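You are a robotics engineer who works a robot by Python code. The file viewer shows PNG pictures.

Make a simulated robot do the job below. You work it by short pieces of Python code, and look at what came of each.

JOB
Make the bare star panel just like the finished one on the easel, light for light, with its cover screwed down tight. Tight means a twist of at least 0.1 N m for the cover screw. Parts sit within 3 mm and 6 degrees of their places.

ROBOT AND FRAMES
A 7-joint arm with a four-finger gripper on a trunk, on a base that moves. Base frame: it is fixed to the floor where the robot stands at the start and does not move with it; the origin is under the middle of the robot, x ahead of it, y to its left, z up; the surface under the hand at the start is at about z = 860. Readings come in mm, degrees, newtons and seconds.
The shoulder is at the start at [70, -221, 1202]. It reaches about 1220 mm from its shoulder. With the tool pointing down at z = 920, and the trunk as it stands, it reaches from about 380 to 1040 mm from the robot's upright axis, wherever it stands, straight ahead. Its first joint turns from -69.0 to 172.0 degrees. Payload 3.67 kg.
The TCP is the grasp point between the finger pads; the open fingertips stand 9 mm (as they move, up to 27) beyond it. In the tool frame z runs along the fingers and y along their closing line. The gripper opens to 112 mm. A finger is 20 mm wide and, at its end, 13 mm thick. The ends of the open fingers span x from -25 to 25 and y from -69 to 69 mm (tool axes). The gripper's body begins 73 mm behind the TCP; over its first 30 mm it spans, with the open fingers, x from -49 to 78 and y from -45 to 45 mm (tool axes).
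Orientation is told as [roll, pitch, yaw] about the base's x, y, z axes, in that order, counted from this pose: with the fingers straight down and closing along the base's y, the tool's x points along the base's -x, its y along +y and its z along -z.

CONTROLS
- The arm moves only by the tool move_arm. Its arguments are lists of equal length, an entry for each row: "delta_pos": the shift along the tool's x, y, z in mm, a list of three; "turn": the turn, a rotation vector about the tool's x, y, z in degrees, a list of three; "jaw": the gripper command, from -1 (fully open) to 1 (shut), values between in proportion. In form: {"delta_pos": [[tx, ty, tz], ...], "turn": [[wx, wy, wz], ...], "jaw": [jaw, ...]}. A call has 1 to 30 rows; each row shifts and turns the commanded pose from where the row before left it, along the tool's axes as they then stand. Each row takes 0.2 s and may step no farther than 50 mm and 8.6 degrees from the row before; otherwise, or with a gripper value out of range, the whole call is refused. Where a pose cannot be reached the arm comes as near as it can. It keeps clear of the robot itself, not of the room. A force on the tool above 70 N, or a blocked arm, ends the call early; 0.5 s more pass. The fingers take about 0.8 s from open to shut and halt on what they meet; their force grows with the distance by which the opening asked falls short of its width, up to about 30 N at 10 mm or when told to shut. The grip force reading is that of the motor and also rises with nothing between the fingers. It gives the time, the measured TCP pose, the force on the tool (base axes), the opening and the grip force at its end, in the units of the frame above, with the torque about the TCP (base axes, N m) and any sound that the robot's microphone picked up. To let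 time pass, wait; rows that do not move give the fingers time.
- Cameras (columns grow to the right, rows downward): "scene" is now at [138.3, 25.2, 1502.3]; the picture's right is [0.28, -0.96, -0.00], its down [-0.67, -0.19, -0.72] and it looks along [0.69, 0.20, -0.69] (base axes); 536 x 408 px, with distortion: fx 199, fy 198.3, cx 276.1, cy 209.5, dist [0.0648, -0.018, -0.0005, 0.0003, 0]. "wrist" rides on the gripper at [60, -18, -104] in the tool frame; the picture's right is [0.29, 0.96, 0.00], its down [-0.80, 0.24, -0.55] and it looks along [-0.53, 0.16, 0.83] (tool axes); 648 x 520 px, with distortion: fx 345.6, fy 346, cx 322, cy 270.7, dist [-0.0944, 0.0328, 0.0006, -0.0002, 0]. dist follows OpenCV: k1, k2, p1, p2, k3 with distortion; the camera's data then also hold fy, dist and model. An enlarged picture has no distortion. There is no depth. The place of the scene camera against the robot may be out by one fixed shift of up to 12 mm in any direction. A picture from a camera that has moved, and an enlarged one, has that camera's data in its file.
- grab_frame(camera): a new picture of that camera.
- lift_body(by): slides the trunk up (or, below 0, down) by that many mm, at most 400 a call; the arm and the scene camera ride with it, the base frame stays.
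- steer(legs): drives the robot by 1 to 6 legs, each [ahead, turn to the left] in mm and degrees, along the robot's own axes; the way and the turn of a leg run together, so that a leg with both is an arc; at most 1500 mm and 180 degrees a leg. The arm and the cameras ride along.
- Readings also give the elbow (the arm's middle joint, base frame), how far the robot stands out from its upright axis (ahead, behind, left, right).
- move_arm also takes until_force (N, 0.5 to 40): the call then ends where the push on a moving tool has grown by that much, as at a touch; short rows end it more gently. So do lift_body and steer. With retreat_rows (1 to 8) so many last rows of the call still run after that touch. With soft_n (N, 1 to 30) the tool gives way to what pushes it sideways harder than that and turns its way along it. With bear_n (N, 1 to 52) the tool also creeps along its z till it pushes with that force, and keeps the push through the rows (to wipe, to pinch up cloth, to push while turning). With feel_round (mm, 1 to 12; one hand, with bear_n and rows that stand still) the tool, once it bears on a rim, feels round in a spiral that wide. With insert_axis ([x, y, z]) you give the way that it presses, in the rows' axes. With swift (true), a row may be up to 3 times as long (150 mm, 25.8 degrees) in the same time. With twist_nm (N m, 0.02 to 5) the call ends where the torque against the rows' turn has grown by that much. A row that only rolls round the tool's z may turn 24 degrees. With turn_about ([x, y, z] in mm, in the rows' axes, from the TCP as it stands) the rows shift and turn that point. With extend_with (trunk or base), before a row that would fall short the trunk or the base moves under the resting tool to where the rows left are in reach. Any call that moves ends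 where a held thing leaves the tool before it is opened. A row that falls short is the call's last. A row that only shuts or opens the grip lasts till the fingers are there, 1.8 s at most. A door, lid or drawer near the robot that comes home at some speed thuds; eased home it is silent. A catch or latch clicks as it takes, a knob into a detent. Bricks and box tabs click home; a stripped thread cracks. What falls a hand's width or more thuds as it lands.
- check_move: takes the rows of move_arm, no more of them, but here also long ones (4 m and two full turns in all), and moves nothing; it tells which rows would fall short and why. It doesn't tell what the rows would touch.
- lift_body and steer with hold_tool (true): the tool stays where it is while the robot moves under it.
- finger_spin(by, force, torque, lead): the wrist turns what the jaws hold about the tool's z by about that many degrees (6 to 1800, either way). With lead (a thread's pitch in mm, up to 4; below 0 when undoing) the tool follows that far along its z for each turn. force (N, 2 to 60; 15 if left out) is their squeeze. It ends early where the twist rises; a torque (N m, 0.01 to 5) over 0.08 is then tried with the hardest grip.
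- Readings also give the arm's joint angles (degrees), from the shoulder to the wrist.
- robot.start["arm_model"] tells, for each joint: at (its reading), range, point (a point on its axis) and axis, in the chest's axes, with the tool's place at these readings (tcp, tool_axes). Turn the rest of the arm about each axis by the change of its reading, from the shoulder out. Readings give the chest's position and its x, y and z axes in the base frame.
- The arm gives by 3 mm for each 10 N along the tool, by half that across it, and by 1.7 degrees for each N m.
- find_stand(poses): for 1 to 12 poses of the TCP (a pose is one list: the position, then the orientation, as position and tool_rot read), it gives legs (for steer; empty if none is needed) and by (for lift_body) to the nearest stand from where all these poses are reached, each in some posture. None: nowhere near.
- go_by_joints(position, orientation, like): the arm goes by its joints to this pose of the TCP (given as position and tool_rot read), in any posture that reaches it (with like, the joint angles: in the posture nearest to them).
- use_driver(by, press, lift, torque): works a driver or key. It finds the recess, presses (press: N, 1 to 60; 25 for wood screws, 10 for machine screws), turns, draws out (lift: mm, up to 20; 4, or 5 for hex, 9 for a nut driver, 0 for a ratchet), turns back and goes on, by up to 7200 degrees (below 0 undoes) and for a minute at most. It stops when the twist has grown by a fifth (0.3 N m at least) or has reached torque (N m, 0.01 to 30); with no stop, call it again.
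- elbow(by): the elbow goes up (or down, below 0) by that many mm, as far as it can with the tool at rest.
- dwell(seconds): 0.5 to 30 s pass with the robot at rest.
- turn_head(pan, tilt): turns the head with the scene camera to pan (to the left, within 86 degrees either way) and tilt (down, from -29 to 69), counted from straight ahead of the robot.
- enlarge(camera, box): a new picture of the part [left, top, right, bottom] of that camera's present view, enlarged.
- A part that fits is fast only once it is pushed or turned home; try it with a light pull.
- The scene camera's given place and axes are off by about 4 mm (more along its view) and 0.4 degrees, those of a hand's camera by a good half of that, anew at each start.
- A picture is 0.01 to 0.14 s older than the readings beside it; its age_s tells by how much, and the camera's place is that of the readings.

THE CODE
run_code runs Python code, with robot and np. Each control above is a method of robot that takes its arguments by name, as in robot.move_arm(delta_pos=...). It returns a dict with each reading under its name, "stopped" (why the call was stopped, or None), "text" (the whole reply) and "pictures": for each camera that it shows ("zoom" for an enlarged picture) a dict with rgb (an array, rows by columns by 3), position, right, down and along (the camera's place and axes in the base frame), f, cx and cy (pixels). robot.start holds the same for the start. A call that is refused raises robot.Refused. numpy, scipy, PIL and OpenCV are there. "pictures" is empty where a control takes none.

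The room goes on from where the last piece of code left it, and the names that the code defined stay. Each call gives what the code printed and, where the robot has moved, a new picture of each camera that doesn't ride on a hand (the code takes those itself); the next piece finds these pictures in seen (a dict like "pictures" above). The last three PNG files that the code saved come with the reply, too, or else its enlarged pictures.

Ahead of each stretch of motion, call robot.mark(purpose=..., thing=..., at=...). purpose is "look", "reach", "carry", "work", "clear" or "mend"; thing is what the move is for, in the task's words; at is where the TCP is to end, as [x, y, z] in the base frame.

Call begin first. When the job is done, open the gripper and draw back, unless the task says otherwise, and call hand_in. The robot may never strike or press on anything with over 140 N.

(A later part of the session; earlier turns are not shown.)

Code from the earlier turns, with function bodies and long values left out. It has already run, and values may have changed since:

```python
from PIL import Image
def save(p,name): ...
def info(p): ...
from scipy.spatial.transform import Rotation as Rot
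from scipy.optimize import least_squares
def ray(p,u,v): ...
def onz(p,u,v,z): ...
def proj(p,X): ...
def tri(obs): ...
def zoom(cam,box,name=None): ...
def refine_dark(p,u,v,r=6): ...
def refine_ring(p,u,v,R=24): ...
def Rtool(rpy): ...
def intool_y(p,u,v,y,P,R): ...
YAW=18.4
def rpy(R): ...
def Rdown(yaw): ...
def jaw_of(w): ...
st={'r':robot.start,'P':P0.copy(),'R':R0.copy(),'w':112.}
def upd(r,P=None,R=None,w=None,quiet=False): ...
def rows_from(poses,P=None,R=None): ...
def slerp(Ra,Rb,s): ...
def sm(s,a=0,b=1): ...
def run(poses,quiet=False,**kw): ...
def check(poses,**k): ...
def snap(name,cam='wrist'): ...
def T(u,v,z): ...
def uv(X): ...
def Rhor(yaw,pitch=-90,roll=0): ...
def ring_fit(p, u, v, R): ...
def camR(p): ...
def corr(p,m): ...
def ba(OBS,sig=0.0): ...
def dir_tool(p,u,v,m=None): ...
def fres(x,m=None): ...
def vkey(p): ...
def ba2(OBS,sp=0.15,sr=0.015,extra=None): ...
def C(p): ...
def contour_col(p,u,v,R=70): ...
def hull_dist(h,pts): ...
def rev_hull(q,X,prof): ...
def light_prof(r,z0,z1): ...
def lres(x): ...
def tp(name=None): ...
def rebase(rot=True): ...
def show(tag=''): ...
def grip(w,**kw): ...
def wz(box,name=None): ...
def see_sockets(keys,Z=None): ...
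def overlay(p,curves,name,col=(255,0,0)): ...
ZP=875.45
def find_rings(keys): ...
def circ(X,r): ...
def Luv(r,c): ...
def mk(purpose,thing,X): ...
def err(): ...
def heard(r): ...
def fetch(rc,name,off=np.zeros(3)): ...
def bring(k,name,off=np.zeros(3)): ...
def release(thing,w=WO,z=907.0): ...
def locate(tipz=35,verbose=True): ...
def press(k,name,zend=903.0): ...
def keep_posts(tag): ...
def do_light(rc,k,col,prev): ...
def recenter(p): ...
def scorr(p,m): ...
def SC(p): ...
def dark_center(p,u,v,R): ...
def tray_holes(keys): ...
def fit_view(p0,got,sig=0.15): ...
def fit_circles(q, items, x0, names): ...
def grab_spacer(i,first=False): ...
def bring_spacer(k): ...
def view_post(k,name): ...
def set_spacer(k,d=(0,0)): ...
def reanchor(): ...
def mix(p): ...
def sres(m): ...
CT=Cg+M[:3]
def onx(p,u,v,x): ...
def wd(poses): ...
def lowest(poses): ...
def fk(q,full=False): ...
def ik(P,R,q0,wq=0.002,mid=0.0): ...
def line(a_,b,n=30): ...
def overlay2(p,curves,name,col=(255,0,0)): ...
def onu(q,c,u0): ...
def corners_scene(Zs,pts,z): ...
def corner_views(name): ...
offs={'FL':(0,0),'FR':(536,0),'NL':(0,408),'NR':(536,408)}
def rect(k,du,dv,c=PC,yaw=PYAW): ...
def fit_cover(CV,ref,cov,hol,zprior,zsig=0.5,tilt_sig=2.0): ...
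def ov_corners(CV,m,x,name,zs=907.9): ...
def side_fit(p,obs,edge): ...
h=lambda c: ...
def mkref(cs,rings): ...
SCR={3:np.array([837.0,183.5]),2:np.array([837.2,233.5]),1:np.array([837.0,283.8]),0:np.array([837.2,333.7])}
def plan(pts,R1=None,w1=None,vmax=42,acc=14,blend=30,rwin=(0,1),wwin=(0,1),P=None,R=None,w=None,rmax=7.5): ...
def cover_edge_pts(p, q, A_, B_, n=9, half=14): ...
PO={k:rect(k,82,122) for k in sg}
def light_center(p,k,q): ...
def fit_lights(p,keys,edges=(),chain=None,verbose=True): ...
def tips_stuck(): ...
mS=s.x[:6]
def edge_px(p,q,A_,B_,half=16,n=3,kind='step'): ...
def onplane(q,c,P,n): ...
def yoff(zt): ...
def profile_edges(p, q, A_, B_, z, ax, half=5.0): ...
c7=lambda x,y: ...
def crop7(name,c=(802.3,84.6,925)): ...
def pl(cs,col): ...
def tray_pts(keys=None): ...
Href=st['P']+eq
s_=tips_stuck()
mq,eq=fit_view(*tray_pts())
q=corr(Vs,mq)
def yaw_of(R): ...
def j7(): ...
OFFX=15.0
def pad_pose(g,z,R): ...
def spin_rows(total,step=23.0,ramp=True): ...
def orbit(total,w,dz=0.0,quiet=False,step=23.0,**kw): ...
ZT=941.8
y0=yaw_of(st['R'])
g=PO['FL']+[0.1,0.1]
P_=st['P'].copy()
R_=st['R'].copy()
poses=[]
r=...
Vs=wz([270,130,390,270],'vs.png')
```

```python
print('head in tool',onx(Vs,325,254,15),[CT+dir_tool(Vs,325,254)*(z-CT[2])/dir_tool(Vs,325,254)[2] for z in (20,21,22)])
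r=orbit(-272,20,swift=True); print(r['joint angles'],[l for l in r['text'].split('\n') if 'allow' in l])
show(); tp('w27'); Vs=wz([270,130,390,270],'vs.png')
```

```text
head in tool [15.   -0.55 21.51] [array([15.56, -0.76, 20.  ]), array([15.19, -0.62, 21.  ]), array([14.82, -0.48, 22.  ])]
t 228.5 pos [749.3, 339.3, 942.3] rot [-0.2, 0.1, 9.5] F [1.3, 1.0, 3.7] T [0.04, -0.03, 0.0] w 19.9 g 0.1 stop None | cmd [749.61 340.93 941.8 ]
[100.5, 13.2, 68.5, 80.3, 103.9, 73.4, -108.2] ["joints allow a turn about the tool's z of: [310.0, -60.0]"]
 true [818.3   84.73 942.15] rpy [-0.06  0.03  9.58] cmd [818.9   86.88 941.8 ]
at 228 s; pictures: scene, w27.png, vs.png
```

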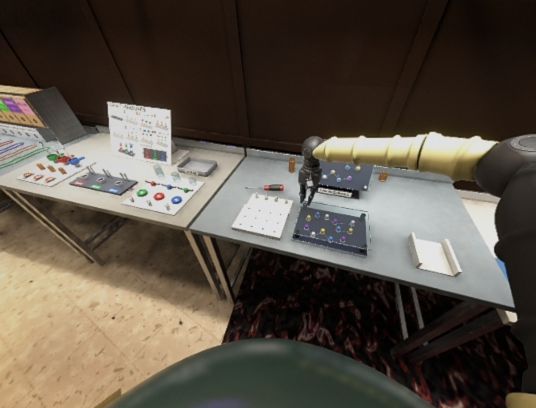

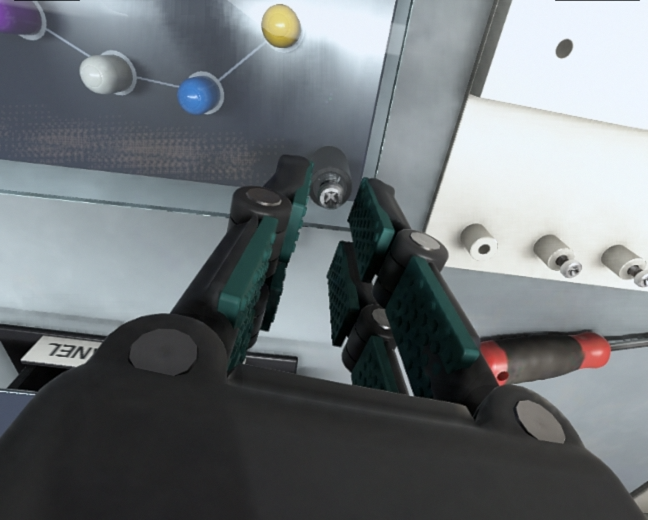

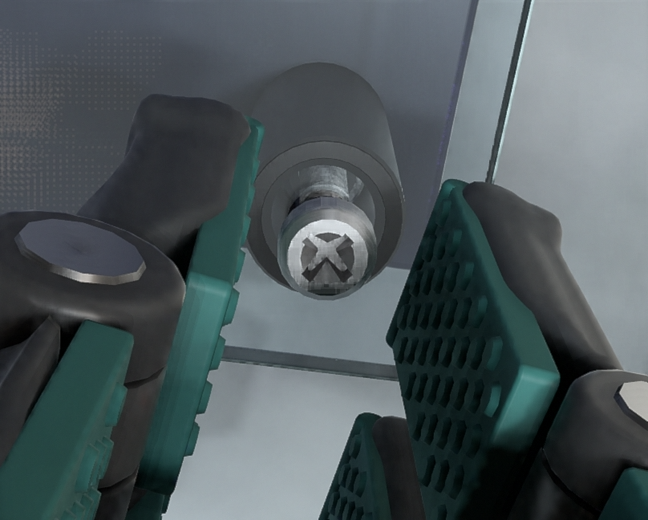

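```python
def screw_torque(r):
    F=np.array(r.get('mean force') or r['wrist_force']); Tq=np.array(r['torque']); R_=Rtool(r['tool_rot'])
    return float((Tq-np.cross(R_[:,0]*OFFX/1000,F))[2])
r=run([(st['P']+[0,0,2.3],st['R'],20),(st['P']+[0,0,2.3],st['R'],0)])
Vs0=wz([290,130,380,230],'vs0.png')
r=orbit(240,0,dz=0.6,swift=True,twist_nm=0.15); print(r['text']); print('screw torque',screw_torque(r))
Vs=wz([290,130,380,230],'vs.png'); tp('w28')
```

```text
t 229.5 pos [749.9, 339.0, 944.6] rot [-0.2, 0.1, 9.5] F [-0.5, -0.3, 0.5] T [-0.01, -0.02, 0.01] w 10.7 g 29.9 stop None | cmd [749.61 340.93 944.1 ]
t 232.5 pos [725.7, 348.6, 944.7] rot [0.4, 0.3, 129.4] F [0.9, -0.5, 1.2] T [0.01, 0.03, 0.01] w 10.7 g 29.4 stop None | cmd [725.3  350.09 943.5 ]
time_s: 232.5
position: [725.7, 348.6, 944.7]
tool_rot: [0.4, 0.3, 129.4]
wrist_force: [0.9, -0.5, 1.2]
torque: [0.01, 0.03, 0.01]
gripper_width: 10.7
grasp_force: 29.4
joint angles: [117.9, 0.7, 41.4, 82.3, 133.1, 54.2, 123.1]
elbow: [578.5, -25.7, 1428.1]
joints allow a turn about the tool's z of: [60.0, -300.0]
trunk travel left (down, up): [-657.0, 183.0]
robot x, y, heading: [2.1, -1.9, 18.2]
stands out: [867.0, 280.0, 300.0, 304.0]
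chest position: [1.3, 1.0, 1210.3]
chest axes: [[0.95, 0.3123, -0.0003], [-0.3123, 0.95, 0.0003], [0.0004, -0.0003, 1.0]]
head pan, tilt: [16.1, 43.9]
screw torque 0.0043286533492850904
at 232 s; pictures: scene, vs0.png, vs.png, w28.png
```

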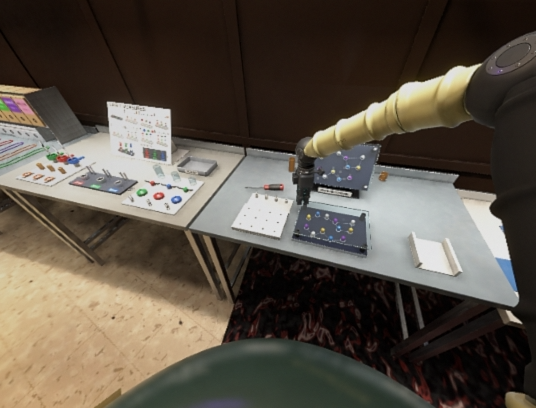

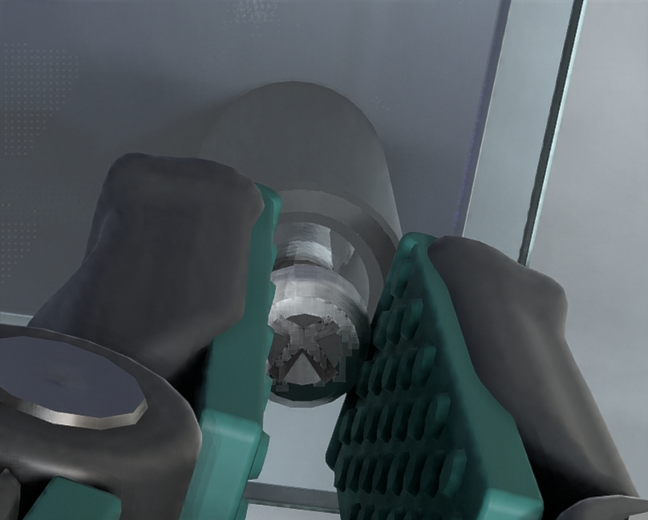

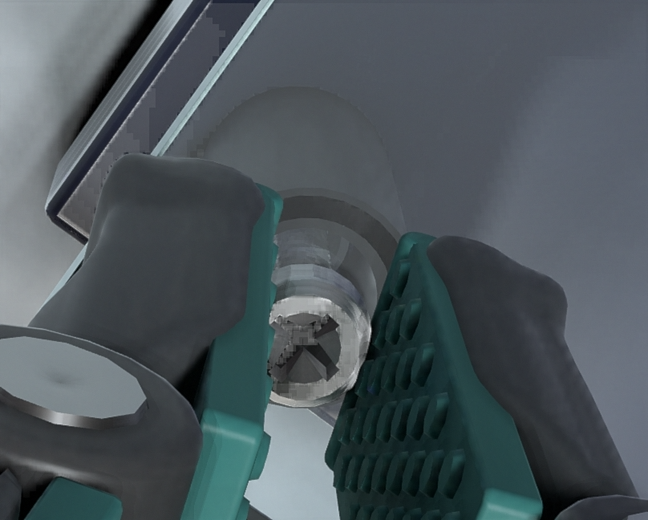

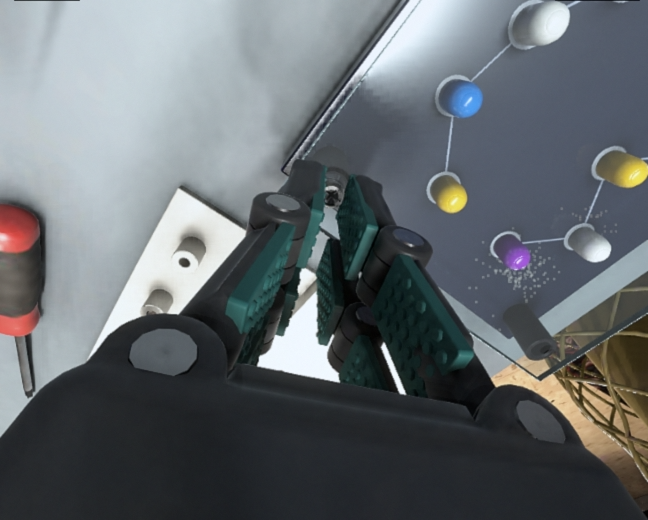

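```python
CV=corner_views('o.png'); Image.open('o.png').resize((1608,1224),Image.BICUBIC).point(lambda v:min(255,int(v*1.4))).save('o.png')
for yaw in (0,20,40):
    q_,e=ik(T(655,-155,944),Rdown(YAW+yaw),np.array([100,30,60,110,100,70,-110.-yaw]),wq=0.02); print(yaw,q_.round(0))
```

```text
0 [ 109.   44.   61.  116.   96.   71. -112.]
20 [ 109.   44.   61.  116.   96.   71. -132.]
40 [ 109.   44.   61.  116.   96.   71. -152.]
at 232 s; pictures: o.png
```

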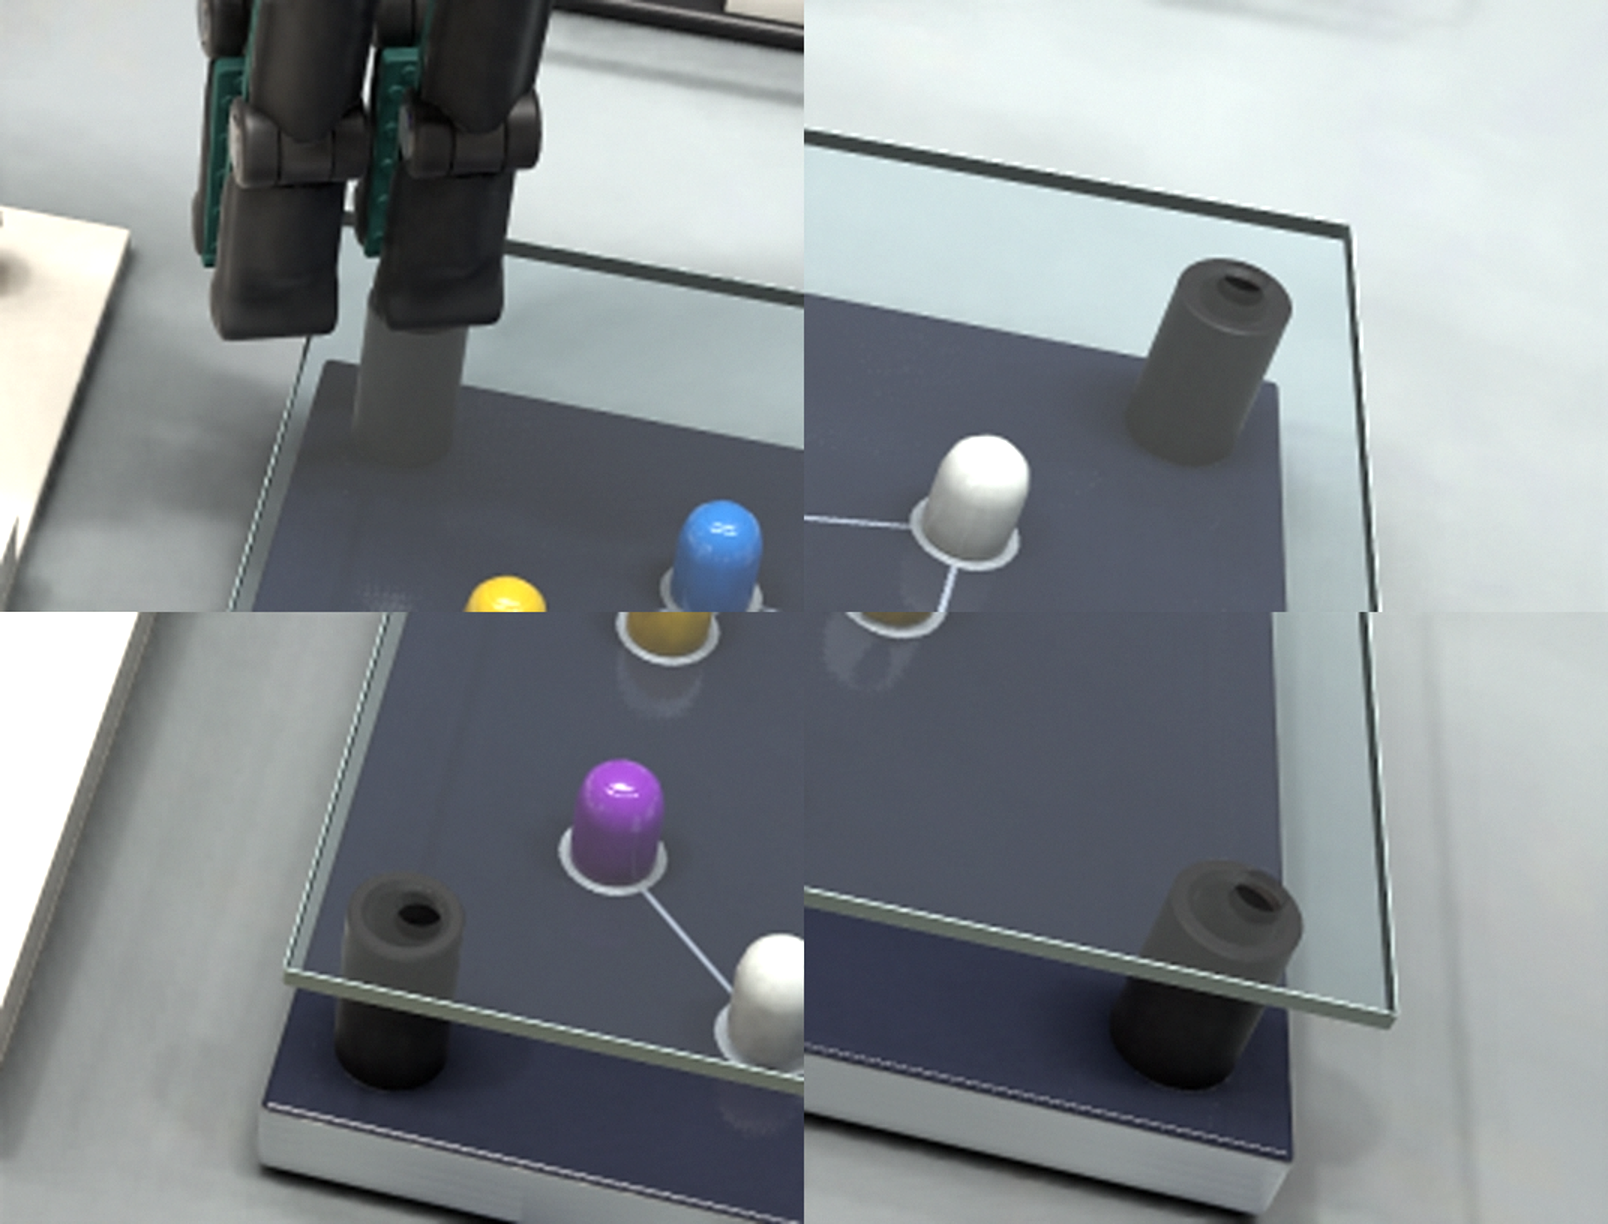

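```python
def local(CV,k,pc,cc,hc):
    q=scorr(CV[k],mS); f=lambda c:np.array(h(c))-offs[k]
    d=proj(q,T(*rect(k,99.7,139.7),ZP))-f(pc)
    co=uv(onz(q,*(f(cc)+d),913.5))[:2]; ho=uv(onz(q,*(f(hc)+d),911.5))[:2]
    print(k,'corner off',co-rect(k,99.8,139.8),'hole off',ho-PO[k]); return ho
local(CV,'FR',(1278,382),(1351,226),(1242,284)); local(CV,'NL',(263,1105),(284,970),(420,914)); local(CV,'NR',(1295,1156),(1398,1013),(1257,897))
g=SCR[2]; Rp=Rdown(YAW); p0=uv(st['P'])
mk('clear','cover screw',st['P']); grip(20,quiet=True)
tgt=pad_pose(g,938,Rp)
poses=plan([T(p0[0],p0[1],972),tgt+[0,0,34],tgt],Rp,20,vmax=22,acc=7,blend=18,rmax=400)
n=len(poses); y0=yaw_of(st['R'])-360; 
poses=[(P_,Rdown(y0+(YAW-y0)*(0.6*np.clip((i+1)/n/0.9,0,1)+0.4*sm((i+1)/n,0,0.9))),w_) for i,(P_,_,w_) in enumerate(poses)]
print(n,y0,max(np.degrees(Rot.from_matrix(a_[1].T@b[1]).magnitude()) for a_,b in zip(poses,poses[1:])))
```

```text
FR corner off [ 1.54 -1.09] hole off [ 1.19 -0.84]
NL corner off [-2.52 -2.05] hole off [-1.31 -2.31]
NR corner off [ 0.3  -3.01] hole off [ 0.25 -2.23]
12 -230.65203605793147 27.62816241083643
at 233 s; pictures: scene
```

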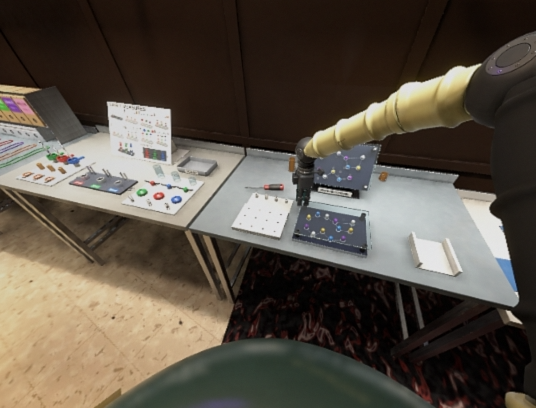

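```python
def pad_now(): return st['P']+st['R'][:,0]*OFFX
def pad_plan(pts,dyaw,w1,rstep=21.0,vmax=42,acc=9,blend=18,rwin=(0,0.95),wwin=(0,1)):
    y0=yaw_of(st['R']); Rt0=Rdown(y0); lean=st['R']@Rt0.T
    for k in np.arange(1,0.15,-0.04):
        ps=plan(pts,st['R'],w1,P=pad_now(),vmax=vmax*k,acc=acc*k,blend=blend,wwin=wwin); n=len(ps)
        f=np.array([0.7*np.clip(((i+1)/n-rwin[0])/(rwin[1]-rwin[0]),0,1)+0.3*sm((i+1)/n,*rwin) for i in range(n)])
        if np.max(np.abs(np.diff(np.r_[0,f])*dyaw))<=rstep: break
    out=[]
    for (P_,_,w_),x,i in zip(ps,f,range(n)):
        R_=slerp(lean,np.eye(3),(i+1)/n)@Rdown(y0+dyaw*x); out.append((P_-R_[:,0]*OFFX,R_,w_))
    return out
pp=uv(pad_now())
poses=pad_plan([T(pp[0],pp[1],968),T(*g,968),T(*g,934)],YAW-(yaw_of(st['R'])-360),20); print(len(poses),check(poses))
mk('reach','cover screw',pad_pose(g,915.6,Rp)); r=run(poses,swift=True); show(); print(r['joint angles'])
mq,eq=fit_view(*tray_pts()); print('hand',uv(st['P']+eq))
Vs=wz([270,130,390,270],'vs.png'); tp('w29')
```

```text
15 every row is in reach
t 236.6 pos [734.5, 490.1, 933.5] rot [-0.3, 0.2, 18.5] F [-0.2, 0.0, -1.1] T [-0.02, 0.0, -0.01] w 20.2 g 0.0 stop None | cmd [734.93 490.56 934.  ]
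 true [852.53 234.06 932.21] rpy [-0.31  0.09 18.55] cmd [852.2 233.5 934. ]
[95.4, -3.8, 72.0, 58.5, 104.4, 77.7, -120.3]
  n 0 read-chain [ 0.28  0.37 -1.79] seen-chain [ 0.12  0.16 -0.89] rms 0.55
hand [852.32 233.66 933.11]
at 237 s; pictures: scene, vs.png, w29.png
```

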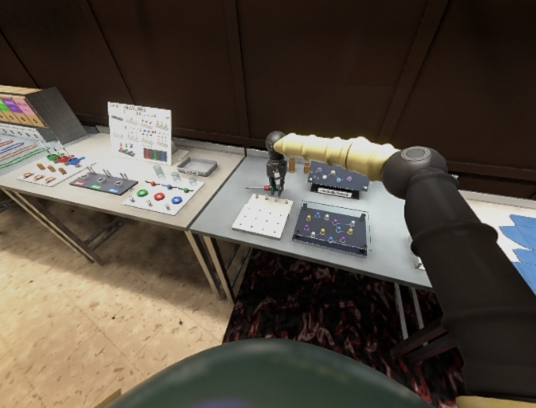

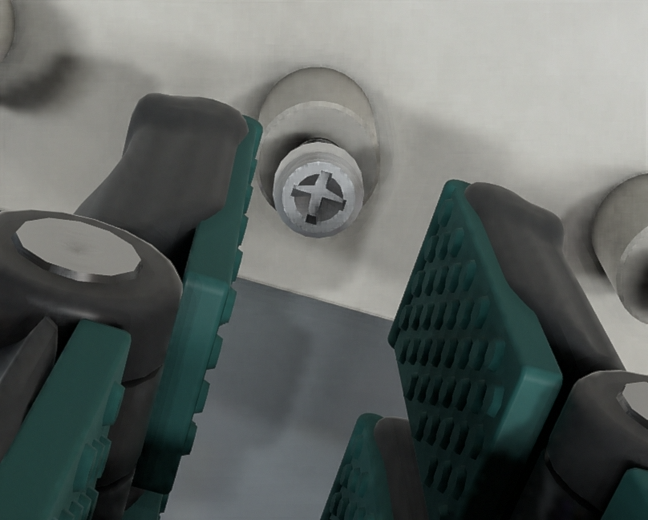

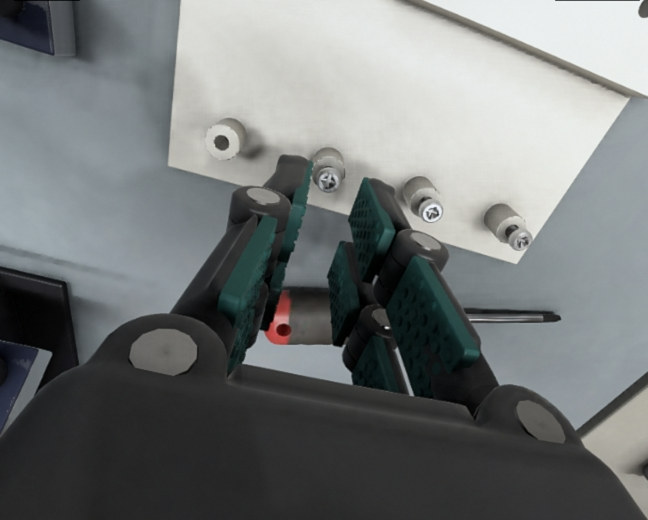

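```python
def in_tool(p,c,z):
    d=dir_tool(p,*c); return CT+d*(z-CT[2])/d[2]
zt=933.1
hd=in_tool(Vs,(318,198),zt-892.5); hl=in_tool(Vs,(319,160),zt-881.3); print('head',hd,'holder',hl)
st['P']=st['P']+eq; st['R']=Rtool([-0.3,0.15,18.5])
gh=uv(st['P']+st['R']@hd)[:2]; go=uv(st['P']+st['R']@hl)[:2]; print(gh,go)
g=np.array([gh[0],go[1]])
tgt=pad_pose(g,915.6,Rp)
r=run(plan([tgt+[0,0,9],tgt],Rp,20,vmax=9,acc=5,blend=3)); r=grip(0)
Vs=wz([290,130,380,230],'vs.png')
if 9.5<r['gripper_width']<12:
    hole=PO['NR']+[0.3,-2.4]; pp=uv(pad_now())
    poses=pad_plan([T(pp[0],pp[1],990),T(*hole,990),T(*hole,976)],22,0,rstep=7,blend=14,rwin=(0.25,0.9)); print(len(poses),check(poses))
    mk('carry','cover screw',pad_pose(PO['NR'],946,poses[-1][1])); r=run(poses); show(); print(r['joint angles'])
    Vs2=wz([290,130,380,230],'vs2.png'); G5b=crop7('g5b.png',(*hole,925))
```

```text
head [14.43 -0.82 40.6 ] holder [15.54 -0.84 51.8 ]
[837.78 232.6 ] [836.65 232.52]
t 237.8 pos [735.9, 488.4, 915.9] rot [-0.3, 0.2, 18.5] F [0.2, 0.6, 0.1] T [0.0, -0.02, 0.01] w 20.2 g 0.1 stop None | cmd [735.79 489.82 915.6 ]
t 238.4 pos [735.3, 489.4, 915.4] rot [0.2, 0.3, 18.2] F [0.6, 0.0, -1.0] T [0.03, 0.0, 0.0] w 10.4 g 29.4 stop None | cmd [735.79 489.82 915.6 ]
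17 every row is in reach
t 242.3 pos [670.3, 59.8, 975.5] rot [0.1, -0.2, 40.5] F [0.6, 0.5, 0.1] T [0.02, 0.0, 0.01] w 10.4 g 29.7 stop None | cmd [669.11  62.47 976.  ]
 true [ 654.51 -153.71  974.33] rpy [ 0.15 -0.27 40.68] cmd [ 654.62 -151.92  976.  ]
[106.9, 45.7, 68.1, 116.6, 96.2, 76.0, -134.5]
at 242 s; pictures: scene, vs.png, vs2.png, g5b.png
```

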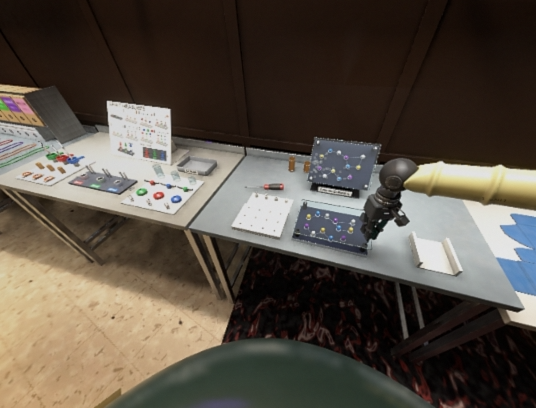

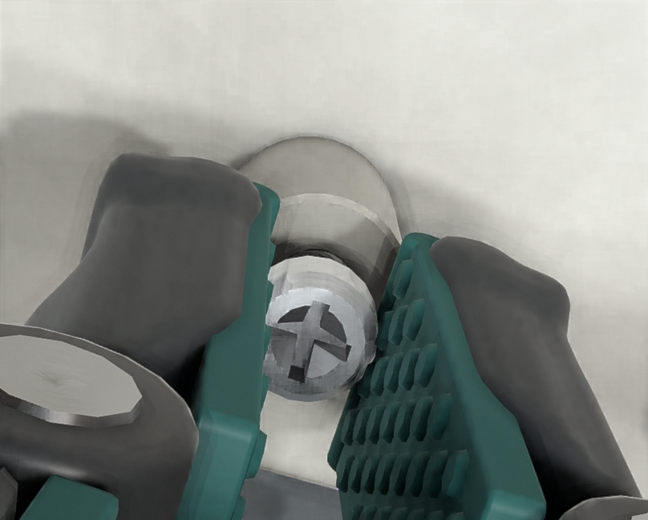

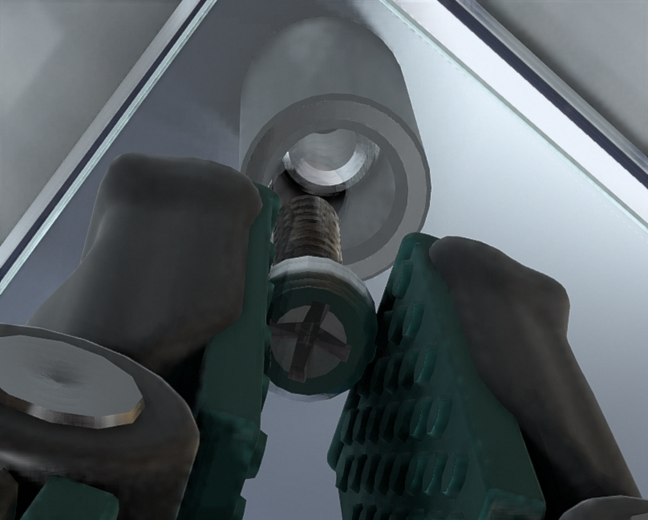

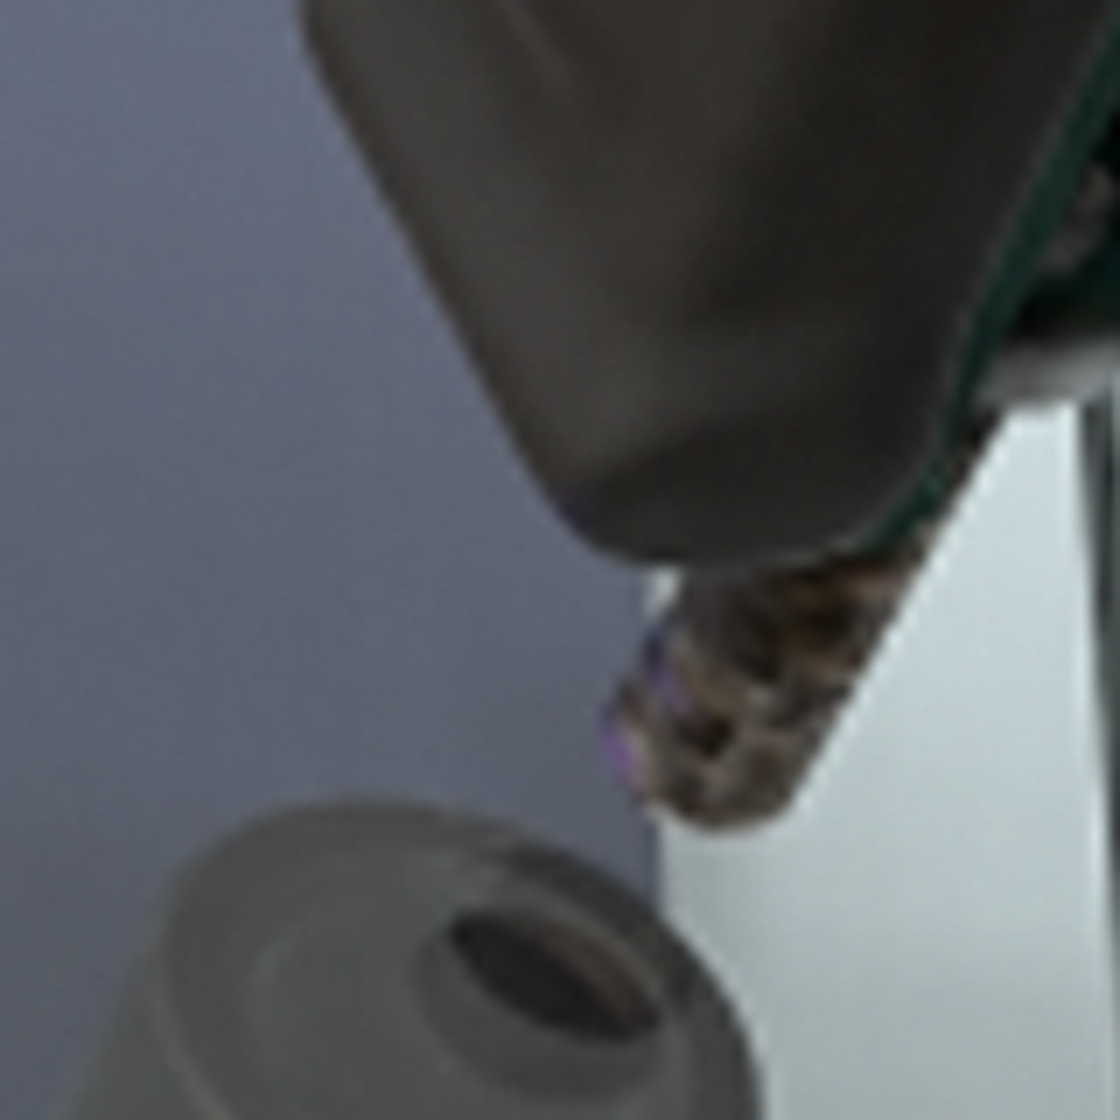

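```python
Vt=wz([318,145,352,192],'vt.png')
zt=975.0
print('head',in_tool(Vs2,(313,341),23.2),'tip',in_tool(Vs2,(308,224),53.6),'post',in_tool(Vs2,(331,153),zt-891.3),'spacer top',in_tool(Vs2,(335,189),zt-909.5))
im=np.clip(Vt['rgb'].astype(float)*1.5,0,255).astype(np.uint8); Image.fromarray(im).resize((1296,1040),Image.BICUBIC).save('vt.png'); print(info(Vt))
```

```text
head [15.58  0.39 23.2 ] tip [15.26  0.9  53.6 ] post [14.43  4.56 83.7 ] spacer top [15.82  3.82 65.5 ]
{'position': array([ 635.3,    7.2, 1077.6]), 'right': array([-0.84,  0.54,  0.  ]), 'down': array([0.45, 0.7 , 0.56]), 'along': array([ 0.3 ,  0.47, -0.83]), 'f': 3718.8, 'cx': 182.2, 'cy': 1370.0, 'age_s': 0.027, 'R': array([[-0.76, -0.65,  0.  ],
       [-0.65,  0.76,  0.01],
       [-0.  ,  0.  , -1.  ]]), 'P': array([669.56,  60.74, 974.33])}
at 242 s; pictures: vt.png
```

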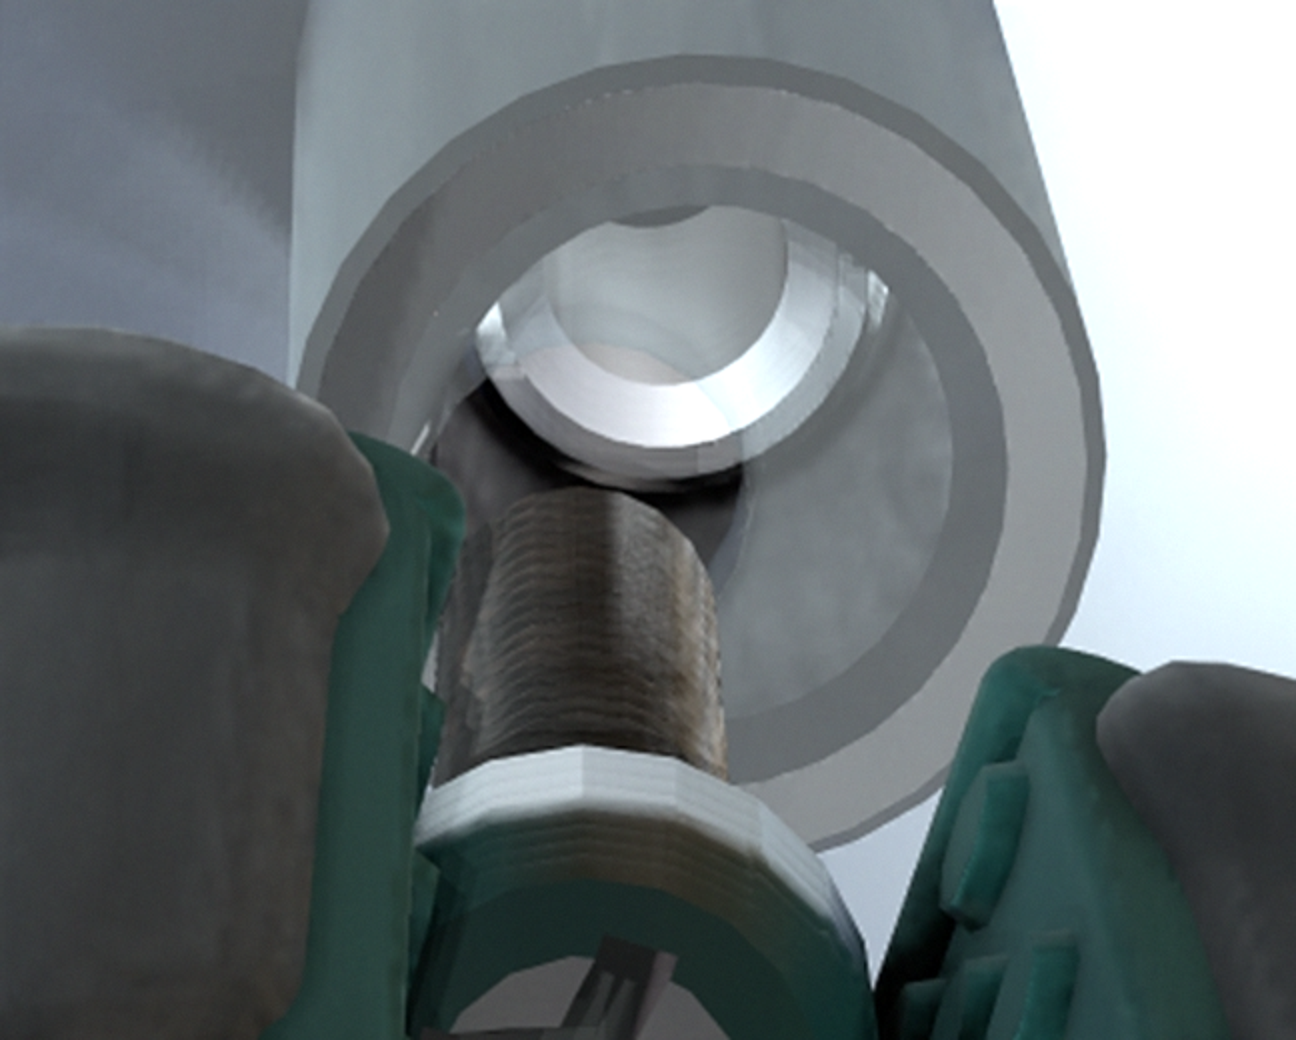

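```python
c2=lambda x,y:((x+.5)/2-.5,(y+.5)/2-.5)
def circ_tool(p,pts,z,r=None):
    Q=np.array([in_tool(p,c,z)[:2] for c in pts])
    s=least_squares(lambda x:np.linalg.norm(Q-x[:2],axis=1)-(x[2] if r is None else r),np.r_[Q.mean(0),3.0]); return s.x if r is None else s.x[:2]
tipT=circ_tool(Vt,[c2(*c) for c in [(590,487),(505,518),(680,535),(712,590),(480,600)]],53.8); print('tip',tipT)
print('hole top',circ_tool(Vt,[c2(*c) for c in [(610,343),(690,375),(748,480),(530,352),(470,395),(730,570)]],zt-913.5))
print('hole bottom',circ_tool(Vt,[c2(*c) for c in [(600,305),(670,325),(725,385),(743,470)]],zt-909.5))
postT=circ_tool(Vt,[c2(*c) for c in [(497,310),(545,400),(665,447),(790,390),(838,270)]],zt-891.3); print('post mouth',postT)
print('post bore',circ_tool(Vt,[c2(*c) for c in [(548,290),(590,360),(665,385),(750,345),(788,260)]],zt-890.0))
qs=scorr(G5b,mS); d=proj(qs,T(*(PO['NR']+[0.3,-2.4]),911.5))-c7(555,975)
print('scene: tip ray',[uv(onz(qs,*(np.array(c7(712,765))+d),z))[:2]-PO['NR'] for z in (920,921,922)])
```

```text
tip [15.43  1.06  2.52]
hole top [15.32  1.23  3.61]
hole bottom [15.12  1.42  3.56]
post mouth [15.13  3.94  4.34]
post bore [15.11  4.    3.07]
scene: tip ray [array([ 2.98, -4.76]), array([ 2.1 , -4.44]), array([ 1.22, -4.12])]
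at 242 s; pictures: none, as the robot has not moved
```

```python
def tmove(steps,w=0,**kw):
    # steps: cumulative shifts in the tool frame from the present aim
    P_=st['P'].copy(); R_=st['R'].copy()
    return run([(P_+R_@np.array(s_,float),R_,w) for s_ in steps],**kw)
r=tmove([(-0.2,0.2,2.5),(-0.4,0.4,5),(-0.4,0.4,5.8)]); show()
Vt=wz([318,150,352,197]); im=np.clip(Vt['rgb'].astype(float)*1.5,0,255).astype(np.uint8); Image.fromarray(im).resize((1296,1040),Image.BICUBIC).save('vt.png')
G5b=crop7('g5b.png',(*hole,925))
```

```text
t 243.1 pos [669.9, 62.1, 968.8] rot [0.1, -0.3, 40.5] F [-0.3, 0.1, -0.8] T [0.01, 0.0, 0.02] w 10.4 g 29.6 stop None | cmd [669.15  63.04 970.2 ]
 true [ 655.98 -153.77  969.84] rpy [ 0.12 -0.29 40.73] cmd [ 654.84 -151.4   970.2 ]
at 243 s; pictures: scene, vt.png, g5b.png
```

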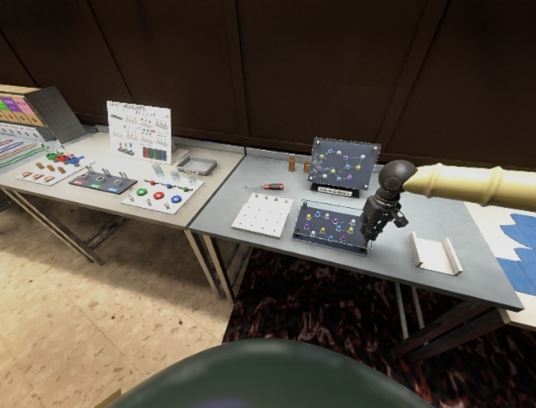

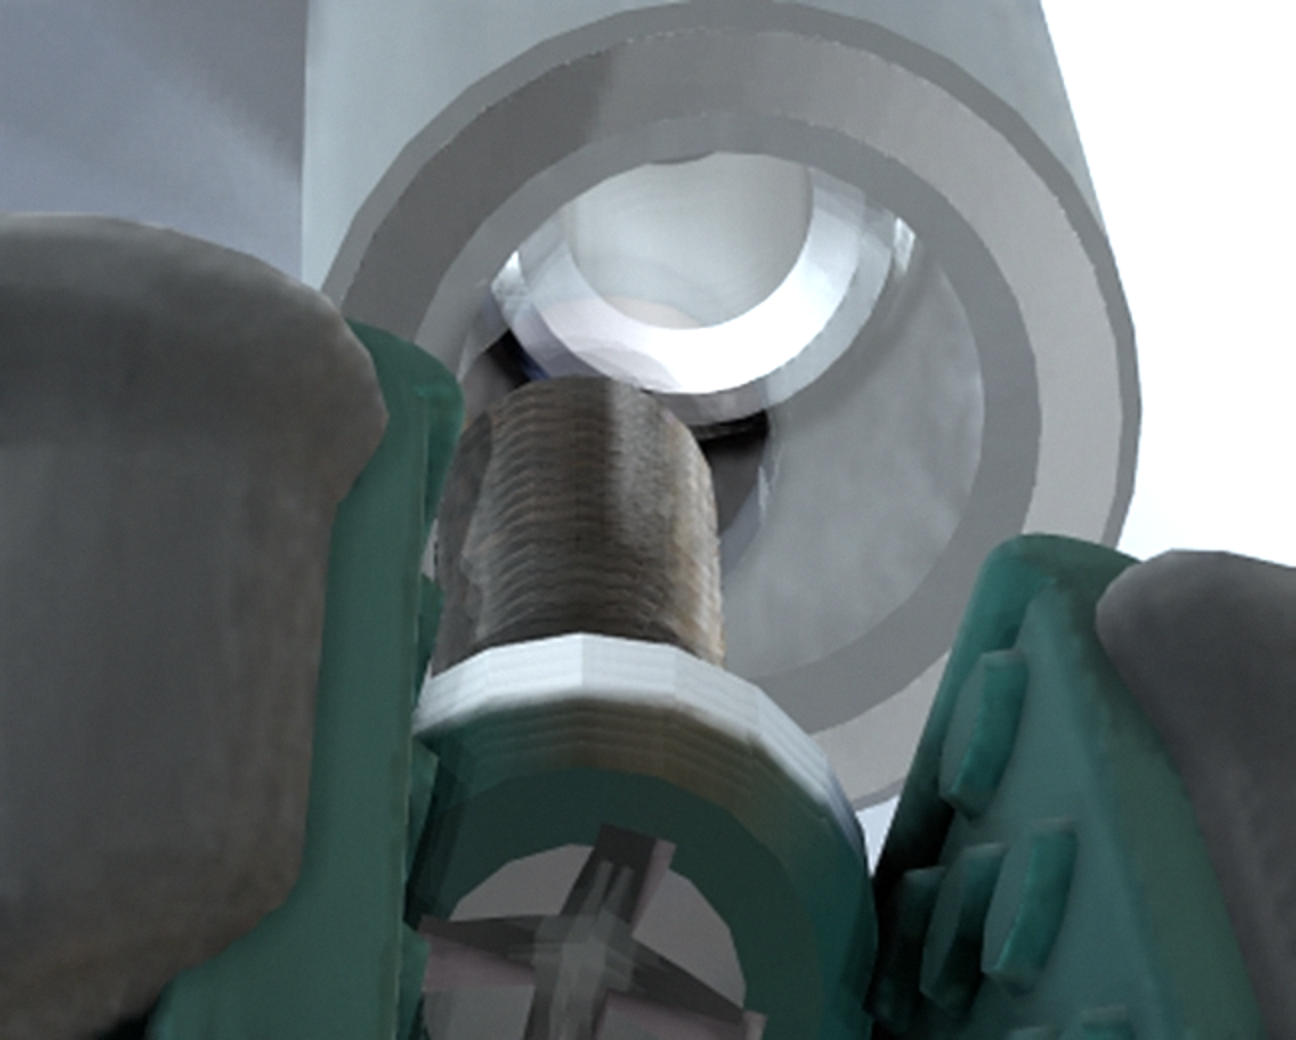

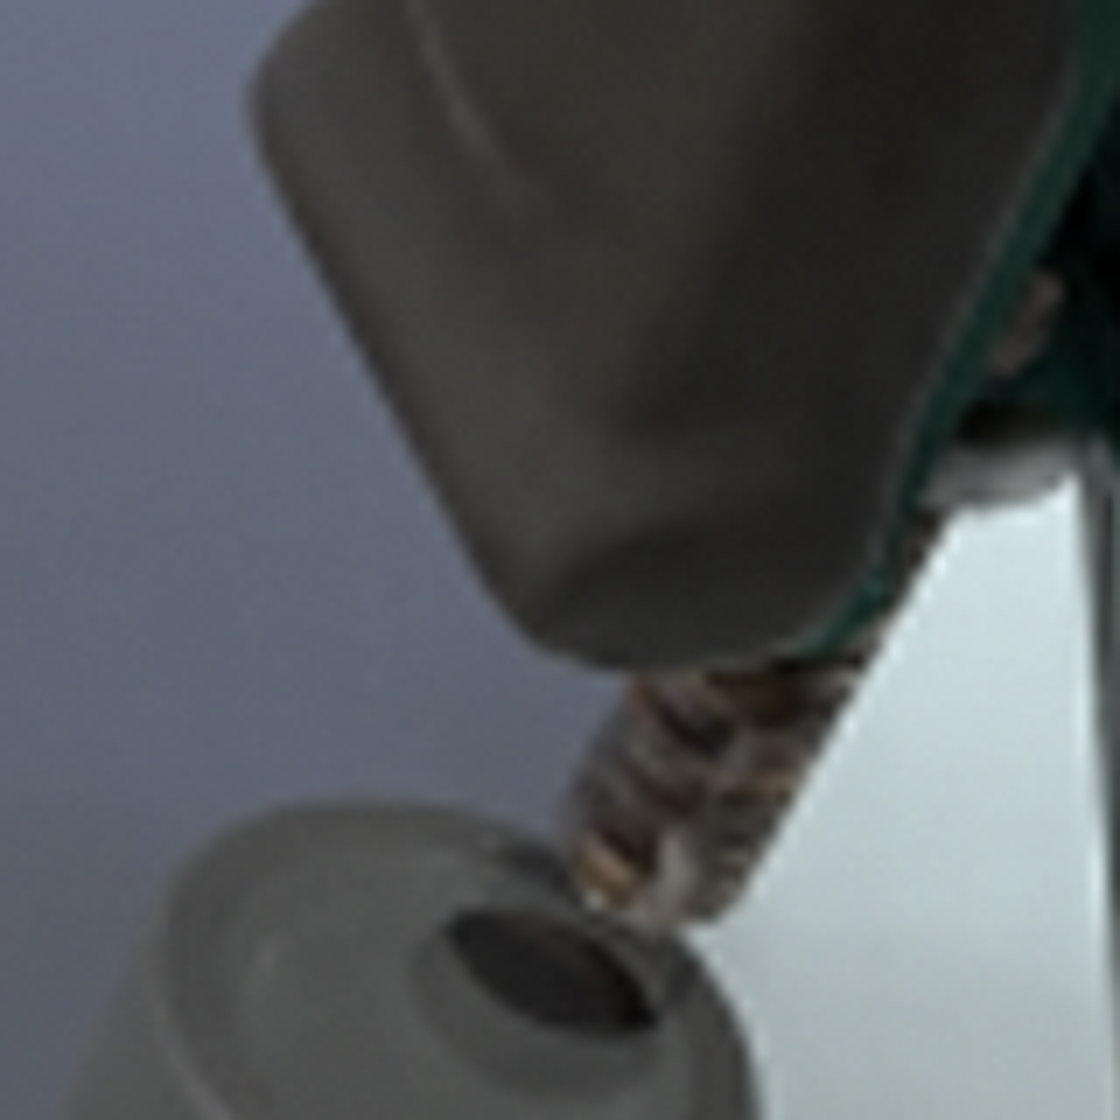

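```python
r=tmove([(-0.4,0.7,0.6),(-0.5,0.8,2.5),(-0.5,0.9,6),(-0.5,1.6,10.5),(-0.5,2.6,15),(-0.5,3.6,18.5),(-0.5,4.0,20),(-0.5,3.2,21),(-0.5,3.2,22)],until_force=6); show()
Vs=wz([290,130,380,230],'vs.png')
Vt=wz([314,160,352,212]); im=np.clip(Vt['rgb'].astype(float)*1.5,0,255).astype(np.uint8); Image.fromarray(im).resize((1296,1040),Image.BICUBIC).save('vt.png')
CV=corner_views('o.png'); Image.open('o.png').resize((1608,1224),Image.BICUBIC).point(lambda v:min(255,int(v*1.4))).save('o.png')
```

```text
t 245.2 pos [668.1, 65.7, 948.3] rot [0.1, -0.3, 40.5] F [0.0, -0.6, -0.3] T [-0.01, 0.03, 0.01] w 10.4 g 29.9 stop None | cmd [667.46  65.8  948.2 ]
 true [ 653.09 -148.3   946.81] rpy [ 0.12 -0.26 40.76] cmd [ 654.11 -148.25  948.2 ]
at 245 s; pictures: scene, vs.png, vt.png, o.png
```

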